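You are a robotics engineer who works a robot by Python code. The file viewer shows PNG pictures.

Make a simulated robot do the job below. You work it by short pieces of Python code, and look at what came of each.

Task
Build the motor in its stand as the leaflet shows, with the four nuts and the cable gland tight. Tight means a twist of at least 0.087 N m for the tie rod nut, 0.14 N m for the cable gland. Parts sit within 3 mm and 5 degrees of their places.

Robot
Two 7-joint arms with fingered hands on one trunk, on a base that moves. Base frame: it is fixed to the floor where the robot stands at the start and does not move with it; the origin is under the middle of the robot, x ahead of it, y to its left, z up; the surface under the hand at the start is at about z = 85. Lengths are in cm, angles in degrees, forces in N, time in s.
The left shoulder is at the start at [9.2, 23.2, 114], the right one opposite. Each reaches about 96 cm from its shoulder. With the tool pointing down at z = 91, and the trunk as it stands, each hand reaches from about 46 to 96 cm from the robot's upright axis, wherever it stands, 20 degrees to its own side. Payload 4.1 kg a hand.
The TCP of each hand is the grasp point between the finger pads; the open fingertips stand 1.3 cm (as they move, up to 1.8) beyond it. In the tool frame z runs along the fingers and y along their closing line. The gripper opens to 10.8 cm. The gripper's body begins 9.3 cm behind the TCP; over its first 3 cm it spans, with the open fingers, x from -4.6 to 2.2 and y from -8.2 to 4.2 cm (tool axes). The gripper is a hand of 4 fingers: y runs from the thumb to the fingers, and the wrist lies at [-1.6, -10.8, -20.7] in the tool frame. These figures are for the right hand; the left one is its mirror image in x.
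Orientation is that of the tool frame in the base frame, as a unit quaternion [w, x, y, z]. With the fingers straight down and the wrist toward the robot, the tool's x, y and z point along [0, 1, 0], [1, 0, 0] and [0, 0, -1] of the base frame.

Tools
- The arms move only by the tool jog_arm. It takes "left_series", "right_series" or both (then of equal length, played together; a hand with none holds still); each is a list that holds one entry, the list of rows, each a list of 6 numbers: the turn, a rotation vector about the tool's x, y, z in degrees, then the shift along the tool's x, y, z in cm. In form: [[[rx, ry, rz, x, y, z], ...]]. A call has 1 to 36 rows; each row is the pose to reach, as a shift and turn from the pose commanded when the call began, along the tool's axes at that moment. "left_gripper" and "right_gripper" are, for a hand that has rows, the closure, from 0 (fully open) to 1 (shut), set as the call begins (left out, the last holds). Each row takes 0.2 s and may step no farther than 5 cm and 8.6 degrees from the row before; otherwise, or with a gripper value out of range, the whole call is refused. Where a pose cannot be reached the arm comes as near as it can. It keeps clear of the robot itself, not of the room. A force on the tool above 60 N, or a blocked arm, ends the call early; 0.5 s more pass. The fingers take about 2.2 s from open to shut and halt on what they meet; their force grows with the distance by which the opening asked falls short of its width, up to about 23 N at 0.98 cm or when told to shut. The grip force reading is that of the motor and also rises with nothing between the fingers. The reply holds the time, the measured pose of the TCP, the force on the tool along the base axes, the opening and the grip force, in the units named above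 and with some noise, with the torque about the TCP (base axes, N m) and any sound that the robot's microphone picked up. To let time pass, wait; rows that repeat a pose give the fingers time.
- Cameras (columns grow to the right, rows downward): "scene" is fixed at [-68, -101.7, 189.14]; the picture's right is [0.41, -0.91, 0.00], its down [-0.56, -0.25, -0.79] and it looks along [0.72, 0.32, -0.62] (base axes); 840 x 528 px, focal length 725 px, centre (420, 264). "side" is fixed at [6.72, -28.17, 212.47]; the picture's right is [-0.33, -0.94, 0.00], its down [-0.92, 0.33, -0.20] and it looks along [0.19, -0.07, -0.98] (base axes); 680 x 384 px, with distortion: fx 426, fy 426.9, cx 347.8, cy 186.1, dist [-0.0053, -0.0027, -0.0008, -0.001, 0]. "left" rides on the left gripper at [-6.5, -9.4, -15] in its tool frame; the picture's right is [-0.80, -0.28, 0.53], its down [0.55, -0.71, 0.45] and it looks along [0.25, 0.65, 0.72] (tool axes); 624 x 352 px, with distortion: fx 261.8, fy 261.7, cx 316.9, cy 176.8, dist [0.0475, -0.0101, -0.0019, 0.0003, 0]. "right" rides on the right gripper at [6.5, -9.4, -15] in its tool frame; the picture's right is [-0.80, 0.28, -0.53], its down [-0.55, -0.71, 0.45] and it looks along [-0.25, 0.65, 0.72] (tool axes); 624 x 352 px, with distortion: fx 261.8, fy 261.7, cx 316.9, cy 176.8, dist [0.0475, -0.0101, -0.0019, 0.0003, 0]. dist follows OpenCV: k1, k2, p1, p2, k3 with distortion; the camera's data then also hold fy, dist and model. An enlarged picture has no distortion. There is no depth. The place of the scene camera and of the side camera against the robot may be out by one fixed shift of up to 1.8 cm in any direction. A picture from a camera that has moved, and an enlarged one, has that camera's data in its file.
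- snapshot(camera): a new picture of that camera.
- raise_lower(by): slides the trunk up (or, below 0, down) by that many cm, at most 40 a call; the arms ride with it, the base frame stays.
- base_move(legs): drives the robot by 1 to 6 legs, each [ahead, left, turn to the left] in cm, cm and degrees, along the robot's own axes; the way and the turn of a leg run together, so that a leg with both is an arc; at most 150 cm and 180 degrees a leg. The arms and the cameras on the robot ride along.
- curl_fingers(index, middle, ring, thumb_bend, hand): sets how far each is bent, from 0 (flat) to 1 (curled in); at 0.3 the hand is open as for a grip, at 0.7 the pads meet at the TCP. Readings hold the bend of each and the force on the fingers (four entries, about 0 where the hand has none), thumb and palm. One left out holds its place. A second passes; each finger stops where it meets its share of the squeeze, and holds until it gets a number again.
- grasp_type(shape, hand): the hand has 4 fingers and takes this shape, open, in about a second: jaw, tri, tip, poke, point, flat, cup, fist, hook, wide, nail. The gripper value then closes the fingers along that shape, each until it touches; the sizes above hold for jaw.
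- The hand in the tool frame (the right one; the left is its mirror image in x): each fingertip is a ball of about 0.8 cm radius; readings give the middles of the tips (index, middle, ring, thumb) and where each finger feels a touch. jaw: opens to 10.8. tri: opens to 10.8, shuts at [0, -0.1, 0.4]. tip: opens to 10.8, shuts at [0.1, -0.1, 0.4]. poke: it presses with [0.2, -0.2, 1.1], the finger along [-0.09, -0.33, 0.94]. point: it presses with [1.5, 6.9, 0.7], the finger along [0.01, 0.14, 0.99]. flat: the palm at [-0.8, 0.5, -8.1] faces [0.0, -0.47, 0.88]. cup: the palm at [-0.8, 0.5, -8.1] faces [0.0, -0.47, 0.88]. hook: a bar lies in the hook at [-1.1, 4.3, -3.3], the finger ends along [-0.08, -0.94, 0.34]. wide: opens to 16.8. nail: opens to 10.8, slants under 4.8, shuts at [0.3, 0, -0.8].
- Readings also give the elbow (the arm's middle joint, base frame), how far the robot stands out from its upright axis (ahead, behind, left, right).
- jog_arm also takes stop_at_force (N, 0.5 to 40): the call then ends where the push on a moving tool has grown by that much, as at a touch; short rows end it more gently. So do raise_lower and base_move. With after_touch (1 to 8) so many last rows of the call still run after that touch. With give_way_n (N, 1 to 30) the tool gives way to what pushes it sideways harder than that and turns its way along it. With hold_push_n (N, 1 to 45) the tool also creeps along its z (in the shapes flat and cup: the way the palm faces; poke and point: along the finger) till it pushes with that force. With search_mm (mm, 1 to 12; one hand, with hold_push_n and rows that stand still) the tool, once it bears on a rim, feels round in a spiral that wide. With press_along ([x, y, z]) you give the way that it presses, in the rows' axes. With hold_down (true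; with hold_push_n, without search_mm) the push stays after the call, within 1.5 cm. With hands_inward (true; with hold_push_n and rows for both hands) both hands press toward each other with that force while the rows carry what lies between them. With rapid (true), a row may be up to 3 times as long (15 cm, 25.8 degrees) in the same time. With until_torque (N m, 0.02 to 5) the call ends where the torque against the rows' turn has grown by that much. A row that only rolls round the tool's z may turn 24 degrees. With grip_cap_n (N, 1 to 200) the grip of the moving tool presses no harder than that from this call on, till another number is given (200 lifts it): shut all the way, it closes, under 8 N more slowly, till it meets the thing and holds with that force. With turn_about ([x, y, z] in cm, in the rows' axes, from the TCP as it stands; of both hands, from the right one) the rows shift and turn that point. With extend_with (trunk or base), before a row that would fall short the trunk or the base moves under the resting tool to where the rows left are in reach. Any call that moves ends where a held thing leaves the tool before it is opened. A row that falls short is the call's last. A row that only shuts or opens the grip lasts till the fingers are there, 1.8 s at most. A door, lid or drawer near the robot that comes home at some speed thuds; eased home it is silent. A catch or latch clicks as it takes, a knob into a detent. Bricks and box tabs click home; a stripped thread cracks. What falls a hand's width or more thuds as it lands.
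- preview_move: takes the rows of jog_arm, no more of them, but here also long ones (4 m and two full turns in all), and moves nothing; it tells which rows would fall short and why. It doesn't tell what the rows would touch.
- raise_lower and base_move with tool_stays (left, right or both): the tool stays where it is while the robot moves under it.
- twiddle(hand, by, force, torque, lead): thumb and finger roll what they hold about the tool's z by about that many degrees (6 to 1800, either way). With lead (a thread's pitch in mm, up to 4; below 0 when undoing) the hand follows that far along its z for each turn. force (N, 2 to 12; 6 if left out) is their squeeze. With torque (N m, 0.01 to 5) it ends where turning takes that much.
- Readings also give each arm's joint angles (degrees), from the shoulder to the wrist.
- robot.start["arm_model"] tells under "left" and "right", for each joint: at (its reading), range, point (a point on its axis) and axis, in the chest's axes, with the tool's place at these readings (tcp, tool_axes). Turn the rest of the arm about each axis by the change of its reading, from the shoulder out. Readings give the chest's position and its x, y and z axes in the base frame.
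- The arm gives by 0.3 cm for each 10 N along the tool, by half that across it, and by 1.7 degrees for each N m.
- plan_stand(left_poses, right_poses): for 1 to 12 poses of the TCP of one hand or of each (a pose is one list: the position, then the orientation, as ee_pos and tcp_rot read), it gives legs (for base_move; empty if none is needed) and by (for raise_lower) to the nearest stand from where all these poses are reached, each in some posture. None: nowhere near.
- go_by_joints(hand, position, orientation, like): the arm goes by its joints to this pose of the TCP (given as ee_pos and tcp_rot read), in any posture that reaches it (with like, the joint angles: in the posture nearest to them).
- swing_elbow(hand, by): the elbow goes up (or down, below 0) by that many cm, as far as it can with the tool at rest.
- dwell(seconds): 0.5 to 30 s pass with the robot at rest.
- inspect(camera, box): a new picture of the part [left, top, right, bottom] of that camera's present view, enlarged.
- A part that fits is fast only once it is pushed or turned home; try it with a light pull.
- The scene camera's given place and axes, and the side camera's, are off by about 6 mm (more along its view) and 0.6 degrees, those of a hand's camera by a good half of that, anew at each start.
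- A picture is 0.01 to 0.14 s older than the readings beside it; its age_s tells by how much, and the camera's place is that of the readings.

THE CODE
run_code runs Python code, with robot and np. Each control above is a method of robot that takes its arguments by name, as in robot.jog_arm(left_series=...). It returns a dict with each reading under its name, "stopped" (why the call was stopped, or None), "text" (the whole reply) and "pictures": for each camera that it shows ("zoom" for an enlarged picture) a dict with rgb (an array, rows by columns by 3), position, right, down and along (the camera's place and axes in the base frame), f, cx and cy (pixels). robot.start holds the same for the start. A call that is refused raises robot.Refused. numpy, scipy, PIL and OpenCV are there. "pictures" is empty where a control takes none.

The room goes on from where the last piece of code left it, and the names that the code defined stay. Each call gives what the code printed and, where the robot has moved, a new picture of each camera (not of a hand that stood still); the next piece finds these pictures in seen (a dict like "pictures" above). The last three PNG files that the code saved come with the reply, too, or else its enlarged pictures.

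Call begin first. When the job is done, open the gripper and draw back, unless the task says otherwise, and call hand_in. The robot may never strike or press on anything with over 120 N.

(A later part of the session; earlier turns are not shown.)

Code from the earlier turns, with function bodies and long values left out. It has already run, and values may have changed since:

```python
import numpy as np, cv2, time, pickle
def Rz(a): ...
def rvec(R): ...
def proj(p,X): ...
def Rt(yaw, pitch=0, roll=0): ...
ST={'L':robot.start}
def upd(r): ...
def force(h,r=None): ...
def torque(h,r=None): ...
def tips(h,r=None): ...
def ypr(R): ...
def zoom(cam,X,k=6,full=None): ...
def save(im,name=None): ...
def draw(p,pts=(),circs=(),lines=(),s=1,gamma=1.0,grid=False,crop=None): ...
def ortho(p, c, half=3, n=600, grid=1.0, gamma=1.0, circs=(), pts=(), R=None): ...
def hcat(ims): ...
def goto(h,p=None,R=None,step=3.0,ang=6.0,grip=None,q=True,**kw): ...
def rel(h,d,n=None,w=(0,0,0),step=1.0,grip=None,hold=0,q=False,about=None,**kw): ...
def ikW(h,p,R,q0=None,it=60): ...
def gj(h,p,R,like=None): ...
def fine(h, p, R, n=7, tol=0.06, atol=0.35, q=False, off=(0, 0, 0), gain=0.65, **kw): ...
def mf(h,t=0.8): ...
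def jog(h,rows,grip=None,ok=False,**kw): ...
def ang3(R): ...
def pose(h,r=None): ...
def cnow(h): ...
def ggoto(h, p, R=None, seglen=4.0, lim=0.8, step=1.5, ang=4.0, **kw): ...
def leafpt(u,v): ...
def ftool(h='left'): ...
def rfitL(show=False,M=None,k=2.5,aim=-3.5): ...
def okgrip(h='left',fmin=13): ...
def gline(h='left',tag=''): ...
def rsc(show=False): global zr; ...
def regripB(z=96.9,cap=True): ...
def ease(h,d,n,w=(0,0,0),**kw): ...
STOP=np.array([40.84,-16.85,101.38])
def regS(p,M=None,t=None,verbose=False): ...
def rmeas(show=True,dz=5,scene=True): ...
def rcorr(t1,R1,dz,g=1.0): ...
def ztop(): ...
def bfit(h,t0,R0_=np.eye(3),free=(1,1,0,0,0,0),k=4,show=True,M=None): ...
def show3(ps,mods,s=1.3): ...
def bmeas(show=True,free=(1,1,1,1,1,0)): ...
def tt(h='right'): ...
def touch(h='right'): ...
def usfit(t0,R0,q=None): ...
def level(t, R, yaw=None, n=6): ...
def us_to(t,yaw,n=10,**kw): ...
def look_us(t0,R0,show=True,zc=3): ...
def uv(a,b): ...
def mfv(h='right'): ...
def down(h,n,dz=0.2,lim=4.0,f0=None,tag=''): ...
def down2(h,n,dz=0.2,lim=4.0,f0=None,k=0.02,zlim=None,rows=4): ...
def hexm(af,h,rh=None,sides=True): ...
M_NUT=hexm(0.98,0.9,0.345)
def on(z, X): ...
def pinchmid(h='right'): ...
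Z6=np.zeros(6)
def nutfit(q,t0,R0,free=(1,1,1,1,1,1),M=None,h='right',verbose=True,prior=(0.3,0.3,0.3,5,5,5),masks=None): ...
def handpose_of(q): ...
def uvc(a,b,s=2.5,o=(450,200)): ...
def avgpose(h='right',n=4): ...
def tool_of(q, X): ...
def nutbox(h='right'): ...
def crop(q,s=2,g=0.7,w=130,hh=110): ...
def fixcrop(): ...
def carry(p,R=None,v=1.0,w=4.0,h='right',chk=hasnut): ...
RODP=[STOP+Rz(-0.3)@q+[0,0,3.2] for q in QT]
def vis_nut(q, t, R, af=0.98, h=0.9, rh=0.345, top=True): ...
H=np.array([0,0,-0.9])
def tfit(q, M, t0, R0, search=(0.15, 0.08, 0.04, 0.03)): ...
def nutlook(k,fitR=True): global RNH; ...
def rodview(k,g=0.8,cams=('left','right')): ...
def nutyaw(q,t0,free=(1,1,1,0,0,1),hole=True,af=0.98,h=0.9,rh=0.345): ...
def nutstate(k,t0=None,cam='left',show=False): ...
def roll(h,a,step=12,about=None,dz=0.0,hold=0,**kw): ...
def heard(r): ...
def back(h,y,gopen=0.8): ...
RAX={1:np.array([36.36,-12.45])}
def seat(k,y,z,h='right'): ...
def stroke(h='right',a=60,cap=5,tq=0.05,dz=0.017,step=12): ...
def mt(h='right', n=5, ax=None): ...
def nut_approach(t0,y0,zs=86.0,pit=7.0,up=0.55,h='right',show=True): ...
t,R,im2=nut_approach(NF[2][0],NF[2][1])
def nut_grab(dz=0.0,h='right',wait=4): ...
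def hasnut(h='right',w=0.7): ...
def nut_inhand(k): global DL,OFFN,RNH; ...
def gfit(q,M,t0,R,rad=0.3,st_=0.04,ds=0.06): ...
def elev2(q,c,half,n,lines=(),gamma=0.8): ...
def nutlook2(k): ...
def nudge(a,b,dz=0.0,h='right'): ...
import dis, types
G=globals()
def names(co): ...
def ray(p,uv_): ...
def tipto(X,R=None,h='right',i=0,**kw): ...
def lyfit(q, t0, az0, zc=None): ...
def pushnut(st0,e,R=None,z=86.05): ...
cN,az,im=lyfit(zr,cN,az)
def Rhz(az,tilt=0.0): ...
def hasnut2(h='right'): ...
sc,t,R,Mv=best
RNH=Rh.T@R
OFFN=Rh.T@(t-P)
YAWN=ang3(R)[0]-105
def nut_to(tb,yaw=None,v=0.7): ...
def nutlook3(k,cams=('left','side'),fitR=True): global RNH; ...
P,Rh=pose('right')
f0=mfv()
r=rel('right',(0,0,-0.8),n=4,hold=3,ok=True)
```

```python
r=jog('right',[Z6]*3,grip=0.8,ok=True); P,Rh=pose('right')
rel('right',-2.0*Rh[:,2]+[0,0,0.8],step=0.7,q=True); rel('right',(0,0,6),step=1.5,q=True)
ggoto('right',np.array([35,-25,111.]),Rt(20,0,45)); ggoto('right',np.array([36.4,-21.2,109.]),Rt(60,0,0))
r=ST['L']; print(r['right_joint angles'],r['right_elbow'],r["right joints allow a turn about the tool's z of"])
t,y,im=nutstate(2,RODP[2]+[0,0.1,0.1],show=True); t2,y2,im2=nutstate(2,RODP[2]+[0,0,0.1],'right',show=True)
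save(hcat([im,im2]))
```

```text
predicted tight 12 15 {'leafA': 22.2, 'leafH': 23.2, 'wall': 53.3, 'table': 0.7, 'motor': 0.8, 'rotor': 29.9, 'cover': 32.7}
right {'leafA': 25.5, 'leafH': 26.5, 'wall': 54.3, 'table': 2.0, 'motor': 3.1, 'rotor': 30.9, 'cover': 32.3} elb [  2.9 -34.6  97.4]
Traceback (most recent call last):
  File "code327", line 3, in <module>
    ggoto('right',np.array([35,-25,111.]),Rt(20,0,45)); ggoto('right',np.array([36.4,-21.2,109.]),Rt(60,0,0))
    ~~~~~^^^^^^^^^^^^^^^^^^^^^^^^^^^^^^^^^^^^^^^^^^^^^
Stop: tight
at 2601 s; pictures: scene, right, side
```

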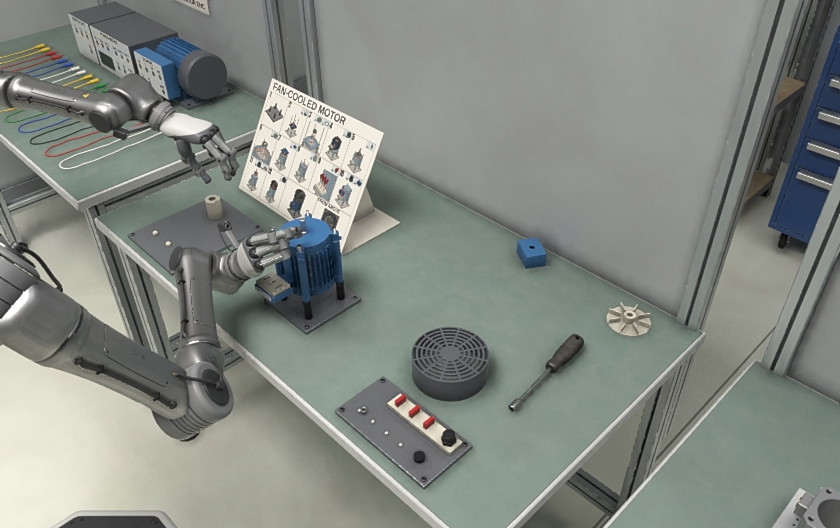

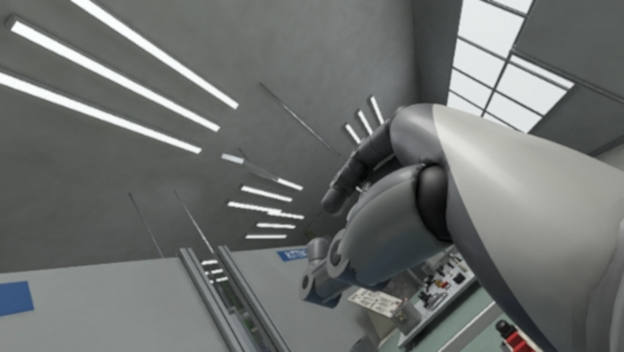

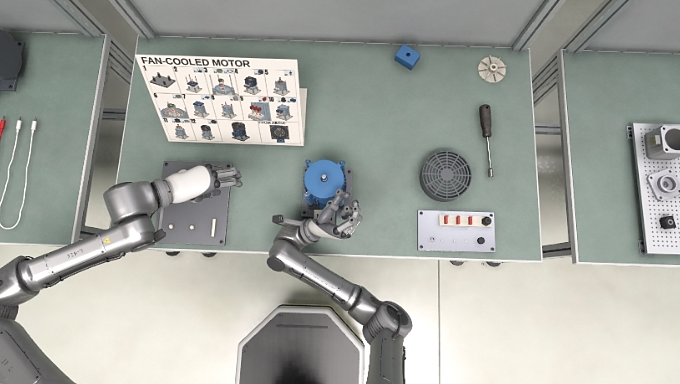

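```python
P,Rh=pose('right'); print(P,np.round(Rh,2),force('right'),ST['L']['right_joint angles'])
print(np.round(Rt(20,0,45),2)); print(rvec(Rt(20,0,45)@Rh.T), rvec(Rz(120)), rvec(Rz(170)))
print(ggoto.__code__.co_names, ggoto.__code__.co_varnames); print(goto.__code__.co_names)
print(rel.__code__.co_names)
zs=zoom('scene',np.array([28,-18,98.]),3); zd=zoom('side',np.array([30,-18,98.]),3)
save(hcat([draw(zs),draw(zd,s=1.37)]))
```

```text
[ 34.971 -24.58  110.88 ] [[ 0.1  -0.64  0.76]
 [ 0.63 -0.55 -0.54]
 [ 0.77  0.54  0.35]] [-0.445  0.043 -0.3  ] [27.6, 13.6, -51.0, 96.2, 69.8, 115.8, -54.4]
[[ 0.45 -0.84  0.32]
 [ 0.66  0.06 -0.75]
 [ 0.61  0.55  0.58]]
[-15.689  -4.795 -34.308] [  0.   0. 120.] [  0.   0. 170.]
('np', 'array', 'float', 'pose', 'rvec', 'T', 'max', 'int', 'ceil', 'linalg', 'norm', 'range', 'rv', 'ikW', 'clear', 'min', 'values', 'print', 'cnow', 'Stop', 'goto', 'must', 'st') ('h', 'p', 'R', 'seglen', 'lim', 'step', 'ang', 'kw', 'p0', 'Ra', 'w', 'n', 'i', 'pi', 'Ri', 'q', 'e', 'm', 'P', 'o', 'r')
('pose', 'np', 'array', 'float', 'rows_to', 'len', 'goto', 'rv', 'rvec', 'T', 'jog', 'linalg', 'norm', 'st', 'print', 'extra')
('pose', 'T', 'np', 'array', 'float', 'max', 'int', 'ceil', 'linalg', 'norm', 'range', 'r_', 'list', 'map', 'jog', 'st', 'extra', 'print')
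at 2601 s; pictures: v0267_x.png
```

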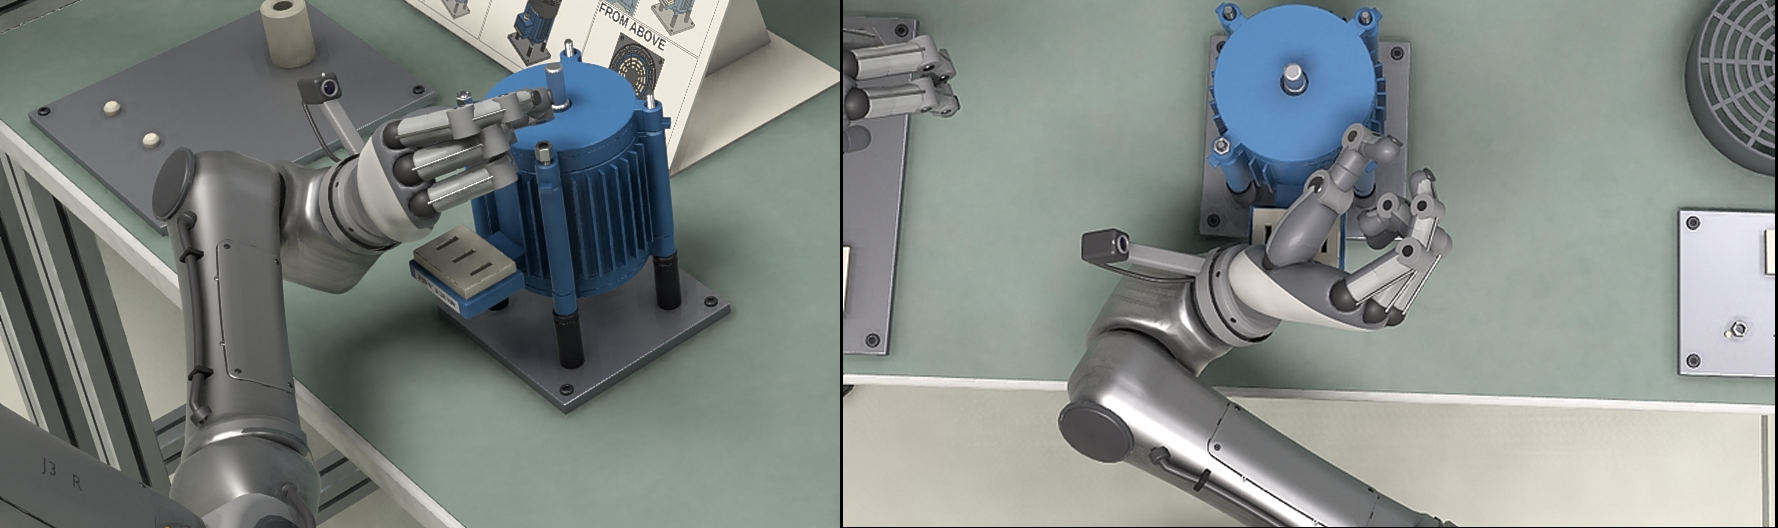

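```python
core=['Rt','ypr','pose','tips','force','torque','upd','jog','goto','rows_to','rel','fine','ggoto','ikW','clear','arm_pts','d_leaf','snap','zoom','zbox','proj','onz','ortho','draw','fitpose','edgescore','over','base_to','basepose','chest','gj','st','extra','save','hcat','vcat','reg','shiftpic','ang3','rv','rvec','mf','ik_at','chest_at','clear_cyl','fk','two','curl','tcp_for']
seen_=set(); todo=[n for n in core if n in G]; consts={}
while todo:
    n=todo.pop()
    if n in seen_: continue
    seen_.add(n); f=G[n]
    if not isinstance(f,types.FunctionType): continue
    for u in names(f.__code__):
        if u in G:
            if isinstance(G[u],types.FunctionType): todo.append(u)
            elif not callable(G[u]) and not isinstance(G[u],types.ModuleType): consts.setdefault(u,[]).append(n)
for k,v in consts.items(): print(k,v,type(G[k]).__name__,getattr(G[k],'shape',''))
print(sorted(seen_)); print(names(Rt.__code__))
```

```text
robot ['curl', 'two', 'mf', 'gj', 'base_to', 'zbox', 'snap', 'jog'] Robot <function Robot.__getattr__.<locals>.call at 0x7fb6c6551580>
RW ['st', 'pose', 'torque', 'force', 'chest', 'basepose', 'mf', 'gj', 'toW', 'cnow'] ndarray (3, 3)
ST ['st', 'pose', 'torque', 'force', 'upd', 'ff', 'rep2', 'chest', 'basepose', 'base_to', 'hand_caps', 'ikW', 'cnow', 'must', 'fine', 'tips'] dict 
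ZOFF ['pose', '_att', 'fuse'] dict 
R0 ['ypr', 'Rt'] ndarray (3, 3)
KNOWN ['extra'] tuple 
HS ['two', 'rep2'] tuple 
AM ['fk', 'ik'] dict 
M_SH ['reg'] list 
SEAT ['reg'] ndarray (3,)
CNT ['save'] list 
SZ ['zbox', 'zoom'] dict 
HE ['fuse'] dict 
CAL ['cal'] dict 
SG5 ['arm_pts'] dict 
OBS ['clear'] dict 
['Kd', 'R2q', 'Rt', 'Rx', 'Ry', 'Rz', '_att', 'ang3', 'arm_pts', 'base_to', 'basepose', 'cal', 'camR', 'chest', 'chest_at', 'circ', 'clear', 'clear_cyl', 'cnow', 'curl', 'd_leaf', 'draw', 'edgescore', 'extra', 'ff', 'fine', 'fitpose', 'fk', 'force', 'fuse', 'ggoto', 'gj', 'goto', 'hand_caps', 'hand_pts', 'hcat', 'ik', 'ikW', 'ik_at', 'jog', 'least_squares', 'mf', 'must', 'onz', 'orth', 'ortho', 'over', 'pose', 'proj', 'q2R', 'ray', 'reg', 'rel', 'rep2', 'rows_to', 'rv', 'rvec', 'samples', 'save', 'seg', 'shiftpic', 'snap', 'st', 'tcp_for', 'tips', 'toW', 'torque', 'two', 'upd', 'vcat', 'ypr', 'zbox', 'zoom']
{'Rx', 'R0', 'Rz', 'Ry'}
at 2601 s; pictures: none, as the robot has not moved
```

```python
R0=np.array([[0,1,0],[1,0,0],[0,0,-1.]])
_Rt_raw=Rt; _jog_raw=jog
def guard():
    for k,v in PROT.items():
        if G.get(k) is not v: G[k]=v; print('!! restored',k)
def Rt(*a,**k): guard(); return _Rt_raw(*a,**k)
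def jog(*a,**k): guard(); return _jog_raw(*a,**k)
PROT={k:G[k] for k in list(seen_)+['R0','RW','ST','ZOFF','KNOWN','HS','AM','CNT','SZ','HE','CAL','SG5','OBS','H','EZ','Z6','tri','elev','rep','gline','ftool','ease','touch','crop','roll','back','seat','carry','down2','mfv','tt','heard','tfit','gfit','avgpose'] if k in G}
print(np.round(Rt(20,0,45),2)); print(ypr(pose('left')[1]))
r=rel('right',(0,-2,10),step=1.5,stop_at_force=6); cnow('right')
ggoto('right',np.array([36,-28,119.]),Rhz(50)); print(ST['L']['right_joint angles'])
ggoto('right',np.array([36,-26,115.]),Rt(20,0,40)); print(ST['L']['right_joint angles'])
```

```text
[[-0.24  0.94 -0.24]
 [ 0.66  0.34  0.66]
 [ 0.71  0.   -0.71]]
[-61.783  21.951   0.119]
R p [ 35.08 -26.56 120.74] ypr [-139.    32.9  114.4] F [-0.1  0.1  0.3] T [ 0.01 -0.03  0.  ] w 2.32 g 0.1 stop: None
right {'leafA': 29.9, 'leafH': 31.0, 'wall': 54.3, 'table': 12.0, 'motor': 3.2, 'rotor': 35.1, 'cover': 32.8} elb [  2.9 -34.6  97.2]
R p [ 36.12 -27.95 119.15] ypr [-39.7  -0.1  90. ] F [-0.1 -0.4 -0.7] T [ 0.01  0.   -0.02] w 2.33 g 0.0 stop: None
right {'leafA': 49.2, 'leafH': 37.9, 'wall': 52.9, 'table': 24.1, 'motor': 19.5, 'rotor': 64.0, 'cover': 32.0} elb [ -1.4 -64.9 128.4]
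[43.1, 82.0, -53.1, 139.7, 164.4, 54.5, 8.3]
R p [ 35.88 -25.87 114.95] ypr [20.   0.3 40. ] F [ 0.2 -0.2 -0.2] T [ 0.02 -0.02  0.03] w 2.33 g 0.0 stop: None
right {'leafA': 45.4, 'leafH': 32.1, 'wall': 48.3, 'table': 33.2, 'motor': 21.6, 'rotor': 68.0, 'cover': 33.6} elb [  5.2 -58.5 147.7]
[106.7, 79.0, -115.3, 114.5, 146.5, -16.4, 5.0]
at 2625 s; pictures: scene, right, side
```

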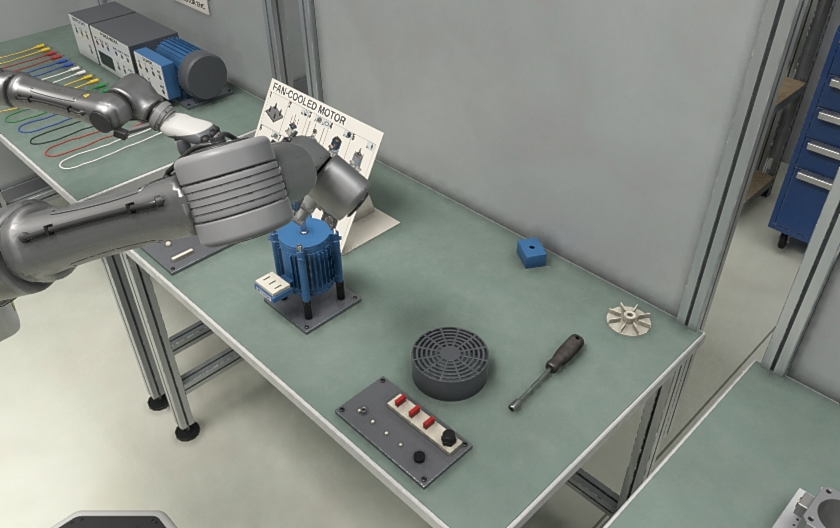

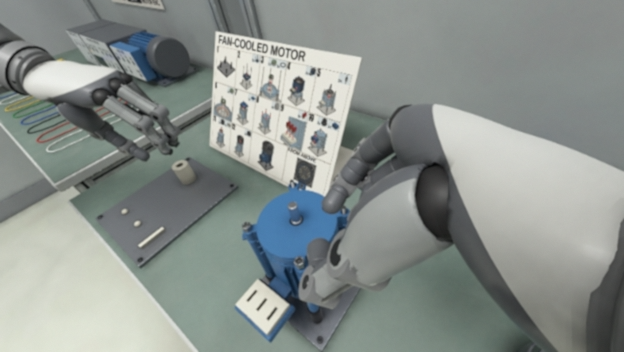

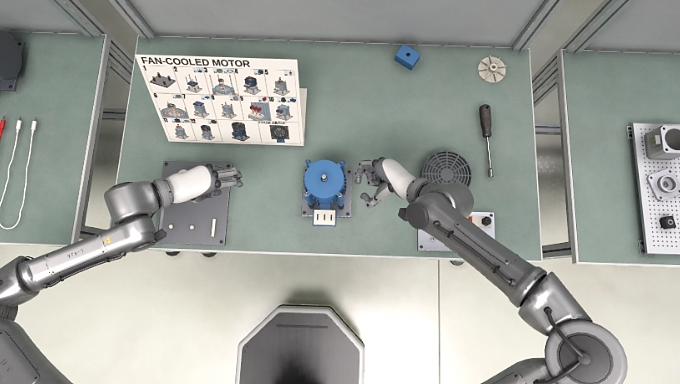

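```python
r=upd(robot.raise_lower(by=10,tool_stays='left')); print(r['stopped'],r['chest position'])
pT=np.array([38,-28,118.]); o_=ikW('right',pT,Rt(60),np.array([35,45,-40,105,75,-60,-20.])); print(np.round(o_[0]),o_[1])
gj('right',pT,Rt(60),like=o_[0]); print(ST['L']['right_joint angles'],ST['L']['right_elbow'])
goto('right',np.array([36.4,-21.2,108.]),Rt(60),step=2); tt()
r=ST['L']; print(r['right_joint angles'],r['right_elbow'],r["right joints allow a turn about the tool's z of"])
t,y,im=nutstate(2,RODP[2]+[0,0.1,0.1],show=True); t2,y2,im2=nutstate(2,RODP[2]+[0,0,0.1],'right',show=True)
save(hcat([im,im2]))
```

```text
None [-23.99, 3.23, 140.63]
[ 51.  66. -45. 114.  86. -61.  -6.] 5.3391501532249515e-14
R p [ 37.94 -28.05 117.98] ypr [60.1  0.1  0.3] F [-0.1  0.6  0.3] T [-0.06 -0.02  0.01] w 2.33 g 0.1 stop: None
   tips [[0.21, 1.93, -0.8], [-0.9, -0.41, -5.14], [-2.73, -0.88, -5.96], [-0.07, -1.87, -0.94]] ff [0.1, 0.0, 0.0, 0.0, 0.0, 0.0] bend [0.7, 0.93, 0.95, 0.3] q [50.4, 65.2, -44.1, 114.8, 85.1, -61.5, -5.1] elb [  7.  -59.8 134.5]

[50.4, 65.2, -44.1, 114.8, 85.1, -61.5, -5.1] [-14.92, -58.34, 134.53]
nail 2.33 [[0.21, 1.93, -0.8], [-0.9, -0.41, -5.14], [-2.73, -0.88, -5.96], [-0.07, -1.87, -0.94]] [0.7, 0.93, 0.95, 0.3]
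[44.7, 54.8, -51.8, 115.4, 66.7, -57.0, 2.7] [-12.69, -55.32, 127.65] [150.0, -190.0]
nut 2 left [ 36.39 -21.14 104.72] yaw 55.5 score 5.93
nut 2 right [ 36.14 -21.41 105.2 ] yaw 56.9 score 5.91
at 2631 s; pictures: scene, right, side, v0268_x.png
```

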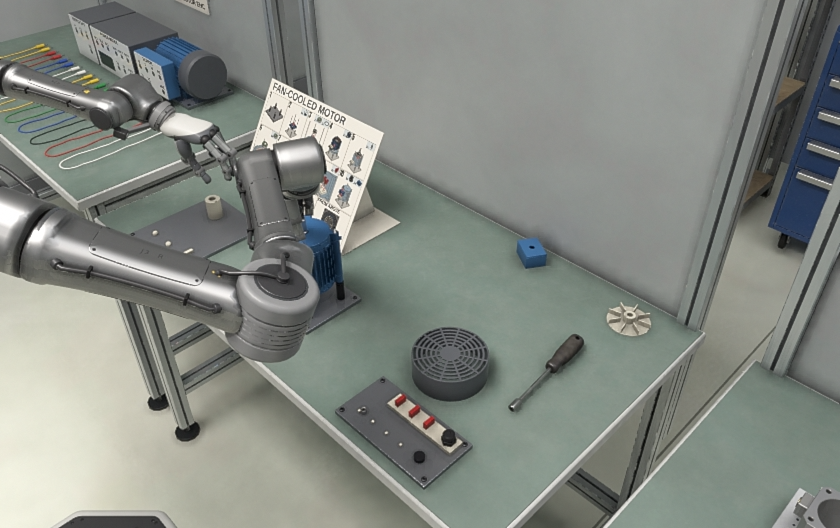

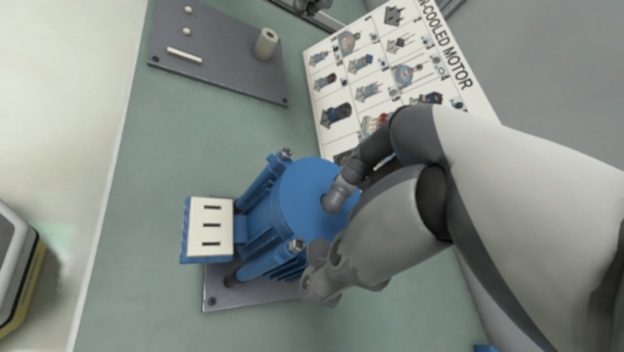

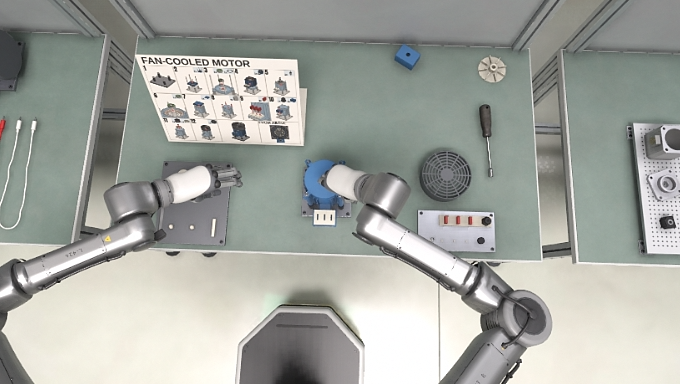

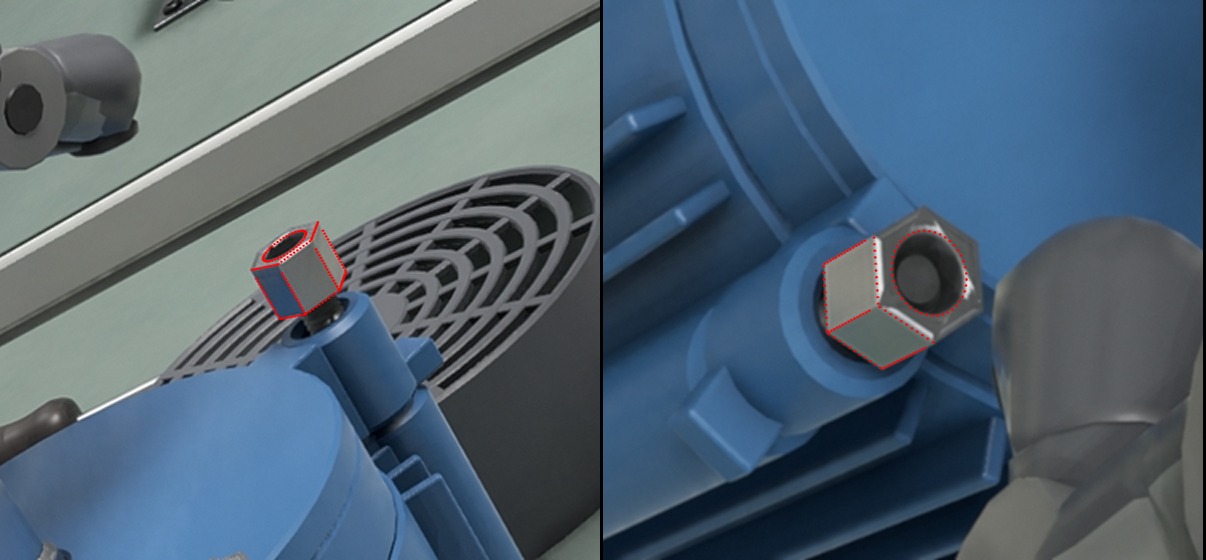

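```python
def nut_xy(k,z,y0=None):
    q=zoom('right',np.r_[RODP[k][:2],z-0.4],6); sc,t,y,Mv,R=nutyaw(q,np.r_[RODP[k][:2],z],free=(1,1,0,0,0,1),hole=False,af=1.0)
    rr=t-q['position']; t=q['position']+rr*((z-q['position'][2])/rr[2]); print('nut',k,np.round(t,2),round(y,1)); return t,y
t,y=nut_xy(2,104.7); RAX[2]=t[:2]
OFFT=np.array([0.25,0.0,0])
def nstroke(h='right',a=120,cap=4,tq=0.05,dz=0.033,step=15):
    r=jog(h,[Z6]*6,grip=1.0,grip_cap_n=cap,ok=True); y0=ypr(pose(h)[1])[0]; w=r[h+'_gripper_width']; f=ftool(h); tc=touch(h)
    r=roll(h,a,step,dz=dz,hold=3,until_torque=tq); y1=ypr(pose(h)[1])[0]; stp=r['stopped']
    print('yaw %.0f->%.0f'%(y0,y1),'w',w,r[h+'_gripper_width'],'Ft0',np.round(f,1),'Ft',np.round(ftool(h),1),'Tz %.2f'%torque(h)[2],'p',np.round(pose(h)[0],2),r[h+'_finger forces'][0],r[h+'_finger forces'][4],tc and (tc[0],tc[3]),stp or '',heard(r))
    return stp,y0,y1
r=jog('right',[Z6]*2,grip=0.86,ok=True)
Y0=y+60; seat(2,Y0,106.0); seat(2,Y0,104.47)
for i in range(3):
    stp,y0,y1=nstroke()
    if stp or abs(ftool('right')[2])>5: break
    back('right',Y0,0.86)
r=jog('right',[Z6]*2,grip=0.86,ok=True)
print(ST['L']['right_joint angles'],ST['L']['right_elbow'])
save(rodview(2))
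```

```text
nut 2 [ 36.42 -21.29 104.7 ] 56.5
yaw 117->-4 w 0.17 0.09 Ft0 [-0.5 -0.4 -1.4] Ft [-2.7  1.7 -3.2] Tz 0.01 p [ 36.35 -21.53 104.52] 7.2 3.8 ([0.0, 0.51, -0.09], [0.09, -0.48, -0.07])  []
yaw 116->1 w 0.23 0.01 Ft0 [-0.5 -0.7 -1.4] Ft [-4.8  2.5 -1.5] Tz -0.02 p [ 36.67 -21.43 104.5 ] 3.7 0.0 ([0.04, 0.54, -0.06], [0.12, -0.53, -0.11]) stopped in row 10 (right hand): the held thing left the tool; the commanded pose is now the measured one []
[35.0, 41.7, -52.1, 119.0, 19.7, -84.5, 66.8] [-12.08, -49.25, 118.19]
at 2658 s; pictures: scene, right, side, v0269_x.png
```

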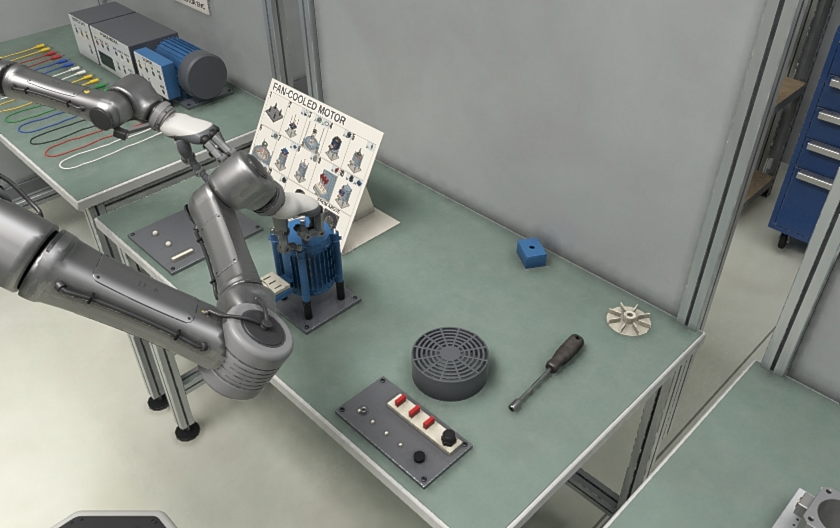

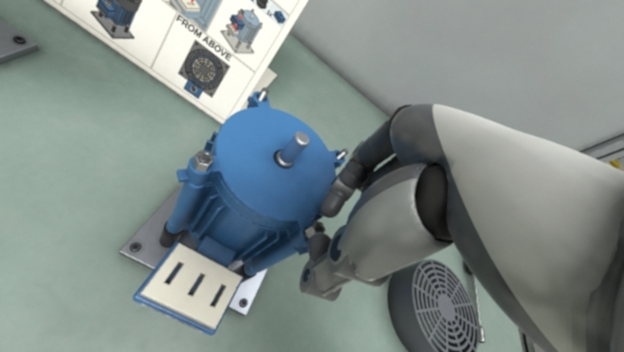

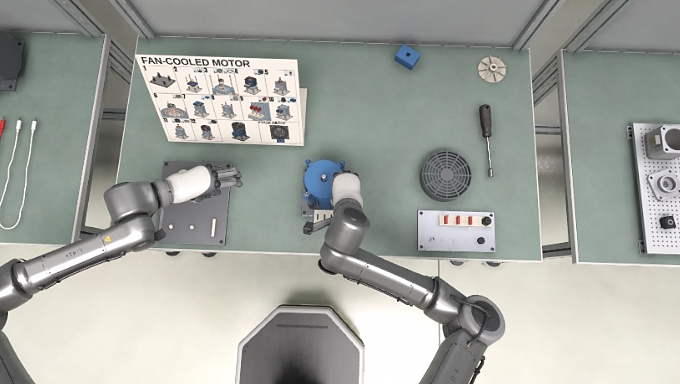

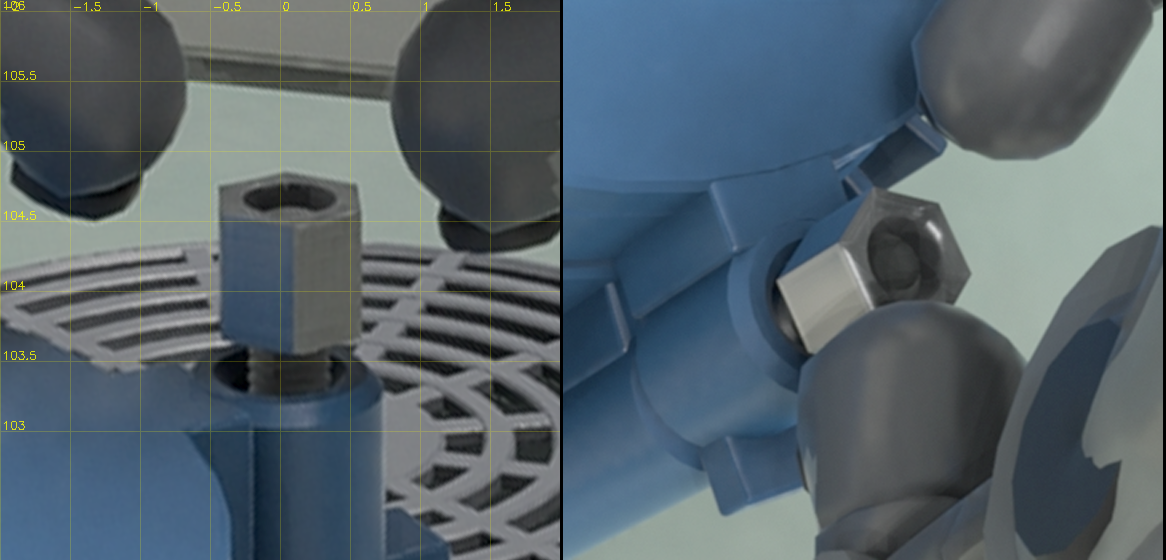

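```python
rel('right',(0,0,5),step=1.5,q=True); goto('right',np.array([36,-22,110.]),Rt(70),step=2)
upd(robot.grasp_type(shape='poke',hand='right')); tt()
def orbit(k,turns=1.0,rad=1.2,z=104.45,a0=None,h='right',dz=0.0,enter=True):
    c=np.r_[RAX[k],z]; a0=np.degrees(np.arctan2(*(RODP[k][:2]-STOP[:2])[::-1])) if a0 is None else a0
    e=lambda a,r: c+r*np.array([np.cos(np.radians(a)),np.sin(np.radians(a)),0])
    P,Rh=pose(h); ti=np.array(ST['L'][h+'_fingertips'][0])
    if enter:
        tipto(e(a0,2.0)+[0,0,2.5],step=1.5); tipto(e(a0,2.0),step=0.8); fine(h,e(a0,2.0)-Rh@ti,Rh,q=True); tipto(e(a0,rad),step=0.3)
    Fs=[]; a=a0; n=int(round(turns*360/60))
    for i in range(n):
        P,Rh=pose(h); rows=[np.r_[0,0,0,Rh.T@(e(a-12*(j+1),rad)-e(a,rad)+[0,0,dz*(j+1)/5/n])] for j in range(5)]
        r=jog(h,rows,ok=True); a-=60; T=tips(h)[0]; Fs.append((round(float(np.linalg.norm(T[:2]-c[:2])),2),r[h+'_finger forces'][0],round(float(T[2]),2)))
        if r['stopped'] or np.linalg.norm(force(h))>9: print('stop',r['stopped'],force(h)); break
    print(Fs); return a
def leave(k,a,h='right'):
    rel(h,0.7*np.array([np.cos(np.radians(a)),np.sin(np.radians(a)),0])+[0,0,0.3],q=True); rel(h,(0,0,3),step=1.5,q=True)
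tipto(np.r_[RAX[2],108.]+[-1.4,-1.4,0],Rt(70),step=1.5)
t,y=nut_xy(2,104.66); RAX[2]=t[:2]
a=orbit(2,1.0); leave(2,a)
save(rodview(2))
```

```text
poke 0.01 [[0.24, 0.45, 0.46], [-1.06, -0.27, -4.46], [-2.74, -0.68, -5.54], [0.69, -0.19, -4.39]] [0.68, 0.9, 0.93, 1.0]
nut 2 [ 36.38 -21.27 104.66] 19.6
[(1.58, 0.0, 104.5), (1.61, 0.1, 104.62), (1.35, 0.0, 104.56), (1.22, 3.1, 104.48), (1.45, 2.0, 104.67), (1.45, 3.2, 104.38)]
at 2681 s; pictures: scene, right, side, v0270_x.png
```

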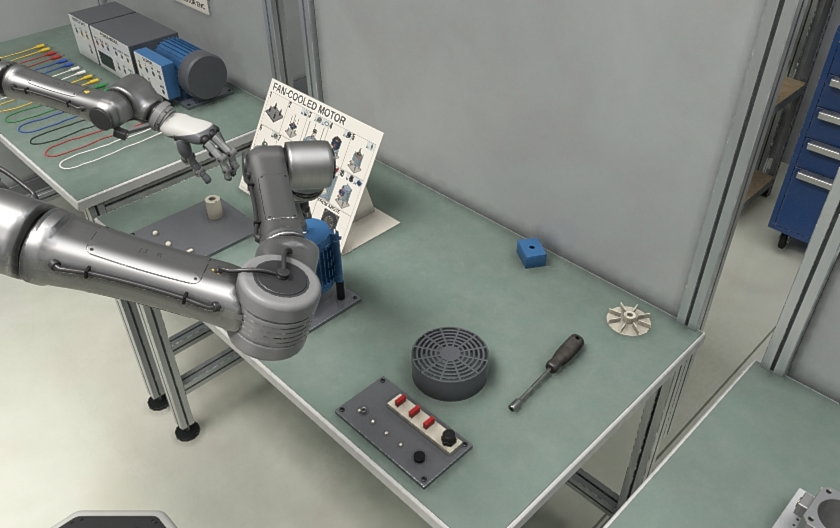

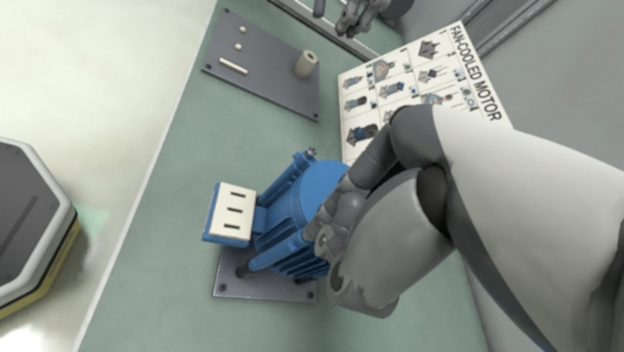

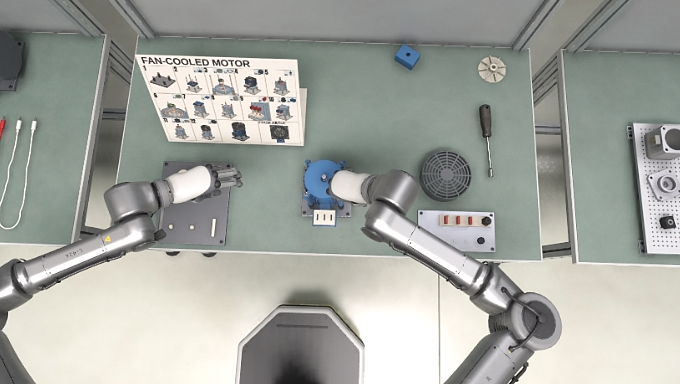

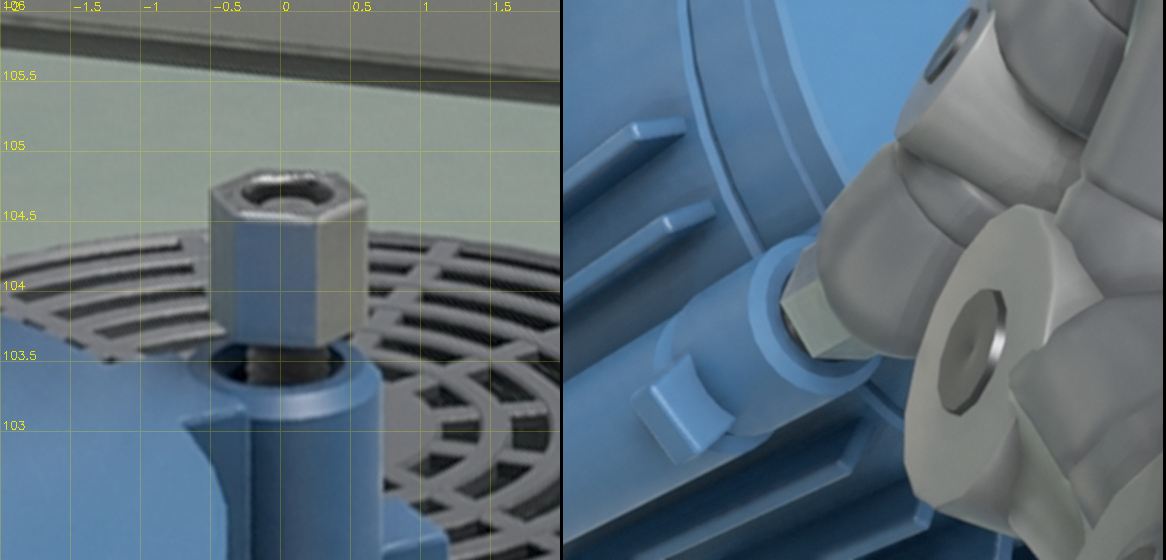

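```python
rel('right',(0,0,3),step=1.5,q=True)
upd(robot.grasp_type(shape='tip',hand='right')); r=jog('right',[Z6]*2,grip=0.8,grip_cap_n=5)
OFFT=np.array([0.19,-0.07,0])
ggoto('right',np.r_[RAX[2],108.],Rt(160)); r=ST['L']; print(r['right_joint angles'],r['right_elbow'])
seat(2,163,106.3); t,y=nut_xy(2,104.63); RAX[2]=t[:2]
def rundown(k,Y0,z,n,dz=0.012,cap=5,a=60):
    seat(k,Y0,z)
    for i in range(n):
        stp,y0,y1=stroke(a=a,dz=dz,cap=cap); f=ftool('right')
        bad=stp or f[2]<-4 or np.linalg.norm(f[:2])>6
        if bad:
            jog('right',[Z6]*2,grip=0.8,ok=True); print('ended'); return False
        back('right',Y0)
    return True
rundown(2,163,104.65,5)
save(rodview(2))
```

```text
R p [ 36.45 -21.26 108.18] ypr [160.3   0.3   0. ] F [0.1 0.9 0. ] T [ 0.01  0.01 -0.01] w 2.09 g 0.1 stop: None
right {'leafA': 26.5, 'leafH': 27.1, 'wall': 38.7, 'table': 31.1, 'motor': 13.4, 'rotor': 51.7, 'cover': 36.7} elb [ 19.  -43.9 132.9]
[66.6, 38.3, -60.4, 79.4, 110.7, -103.0, -105.0] [2.02, -47.85, 132.92]
nut 2 [ 36.4  -21.32 104.63] 31.5
yaw 163->103 w 0.57 0.21 Ft0 [ 0.2  0.8 -1.5] Ft [ -0.1   1.5 -13.2] Tz 0.00 p [ 36.64 -21.05 105.22] 13.1 2.0 ([0.14, 0.24, 0.38], [0.14, -0.75, 0.15])  []
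ended
at 2708 s; pictures: scene, right, side, v0271_x.png
```

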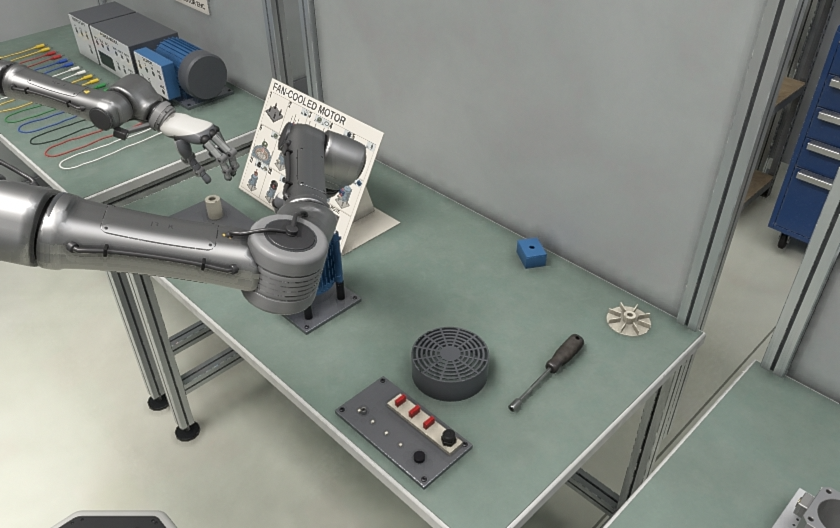

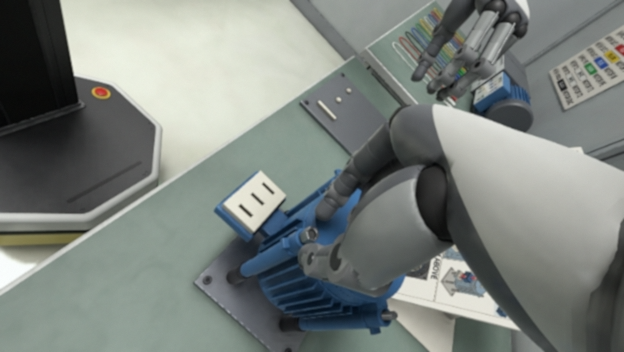

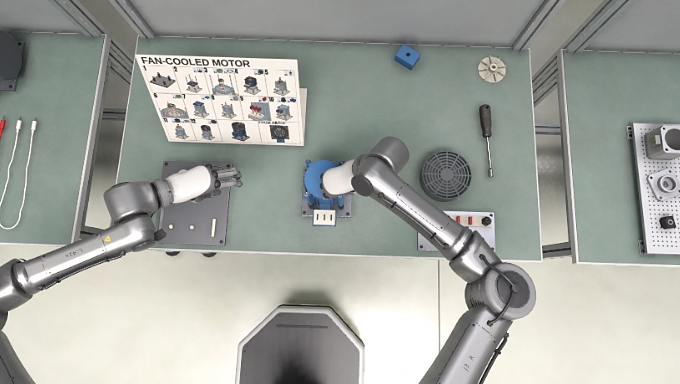

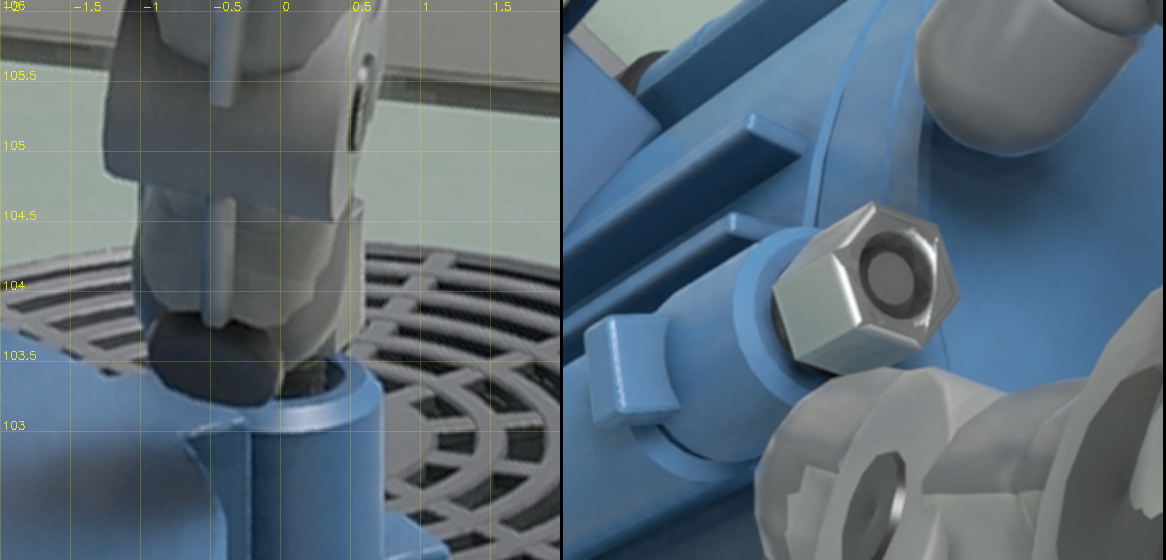

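```python
def stroke(h='right',a=60,cap=4,tq=0.05,dz=0.012,step=12):
    r=jog(h,[Z6]*5,grip=1.0,grip_cap_n=cap,ok=True); y0=ypr(pose(h)[1])[0]; w=r[h+'_gripper_width']; f=ftool(h); tc=touch(h)
    ab=OFFT.copy()
    if tc and tc[0] and tc[3]: ab[1]=0.5*ab[1]+0.25*(tc[0][1]+tc[3][1])
    r=roll(h,a,step,about=ab,dz=dz,hold=3,until_torque=tq); y1=ypr(pose(h)[1])[0]; stp=r['stopped']
    print('%.0f->%.0f'%(y0,y1),'w',w,r[h+'_gripper_width'],'F0',np.round(f,1),'F',np.round(ftool(h),1),'Tz %.2f'%torque(h)[2],'p',np.round(pose(h)[0],2),r[h+'_finger forces'][0],r[h+'_finger forces'][4],tc and (tc[0],tc[3]),stp or '',heard(r))
    return stp,y0,y1
def rundown(k,Y0,z,n,dz=0.012,cap=4,a=60):
    for i in range(n):
        if i%3==0: seat(k,Y0,z-dz*i)
        stp,y0,y1=stroke(a=a,dz=dz,cap=cap); f=ftool('right')
        bad=stp or f[2]<-4 or np.linalg.norm(f[:2])>6
        if bad:
            jog('right',[Z6]*2,grip=0.8,ok=True); print('ended'); return False
        back('right',Y0)
    return True
rel('right',(0,0,0.6),q=True); t,y=nut_xy(2,104.62); RAX[2]=(RAX[2]+t[:2])/2; roll('right',-57,20)
rundown(2,160,104.8,6)
save(rodview(2))
```

```text
nut 2 [ 36.5  -21.23 104.62] 57.0
160->100 w 0.69 0.76 F0 [ 0.1  0.7 -0.1] F [ 0.2  2.4 -0.4] Tz 0.00 p [ 36.61 -21.17 104.91] 5.0 2.4 ([-0.02, 0.47, 0.39], [0.18, -0.61, 0.29])  []
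160->100 w 0.64 0.42 F0 [-0.1  0.6  0.1] F [ 1.   1.  -5.8] Tz -0.02 p [ 36.62 -21.21 105.23] 6.4 0.0 ([-0.01, 0.49, 0.51], [0.05, -0.56, 0.29])  []
ended
at 2726 s; pictures: scene, right, side, v0272_x.png
```

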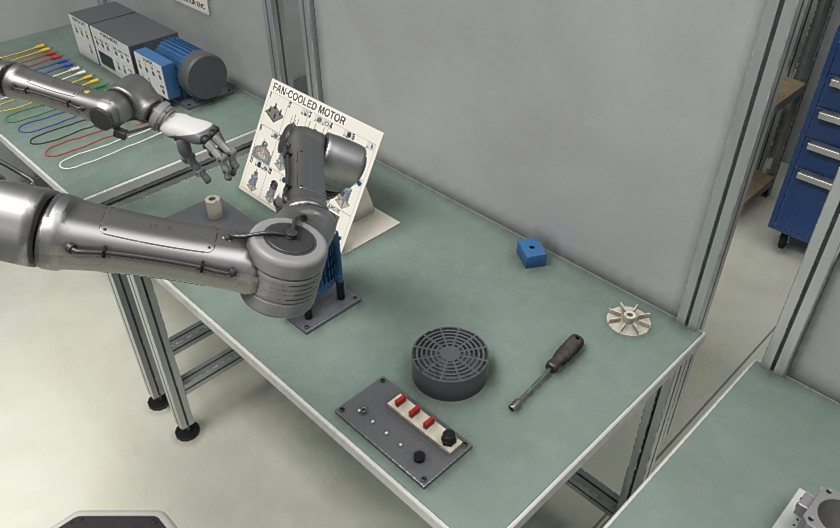

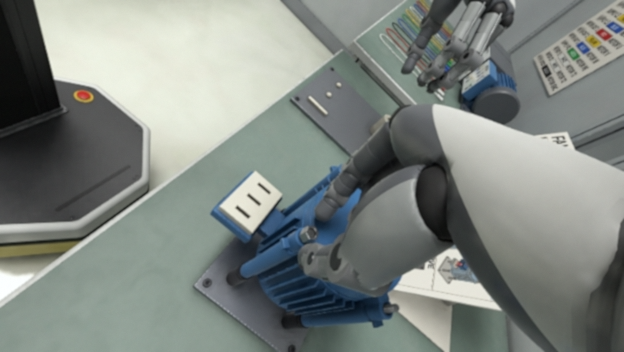

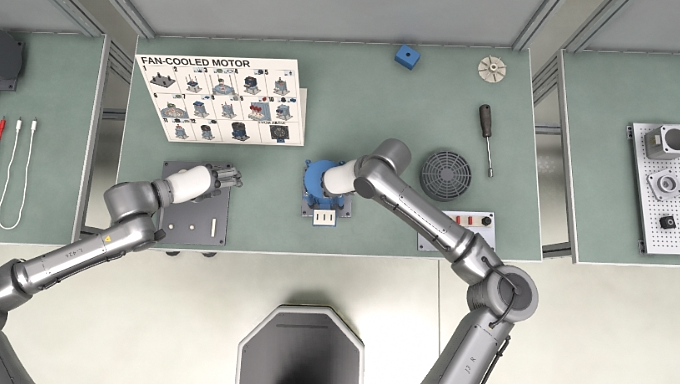

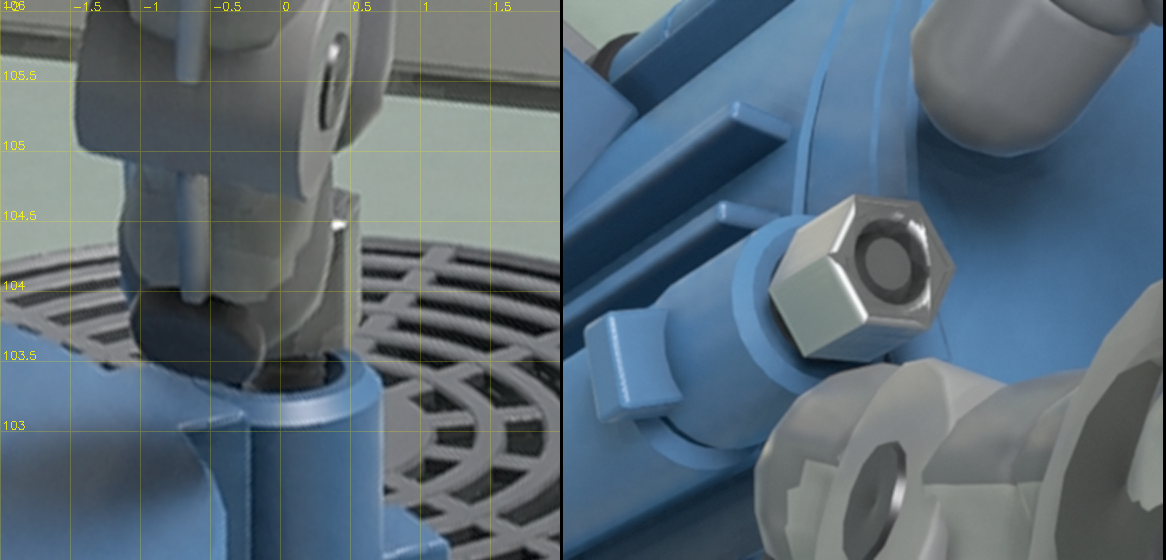

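```python
P,Rh=avgpose('right',3); T=tips('right'); print(P,T[0],T[3])
roll('right',-35,15,hold=2); P,Rh=avgpose('right',3); T=tips('right'); print(P,T[0],T[3],ypr(Rh))
zl=zoom('left',RODP[2],5); zr=zoom('right',RODP[2],4)
def balls(q,T,s):
    im=draw(q,s=s,gamma=0.8).copy()
    for X in T:
        u=(np.array(proj(q,X))+0.5)*s-0.5; rad=0.8*q['f']*s/((X-q['position'])@q['along']); cv2.circle(im,(int(u[0]),int(u[1])),int(rad),(255,0,0),1)
    return im
save(hcat([balls(zl,T[[0,3]],1.5),balls(zr,T[[0,3]],1.5)]))
```

```text
[ 36.666 -21.144 105.46 ] [ 36.222 -19.402 105.064] [ 37.088 -22.968 105.165]
[ 36.547 -21.28  104.973] [ 35.181 -20.117 104.579] [ 37.942 -22.534 104.691] [134.901   0.272   0.177]
at 2730 s; pictures: scene, right, side, v0273_x.png
```

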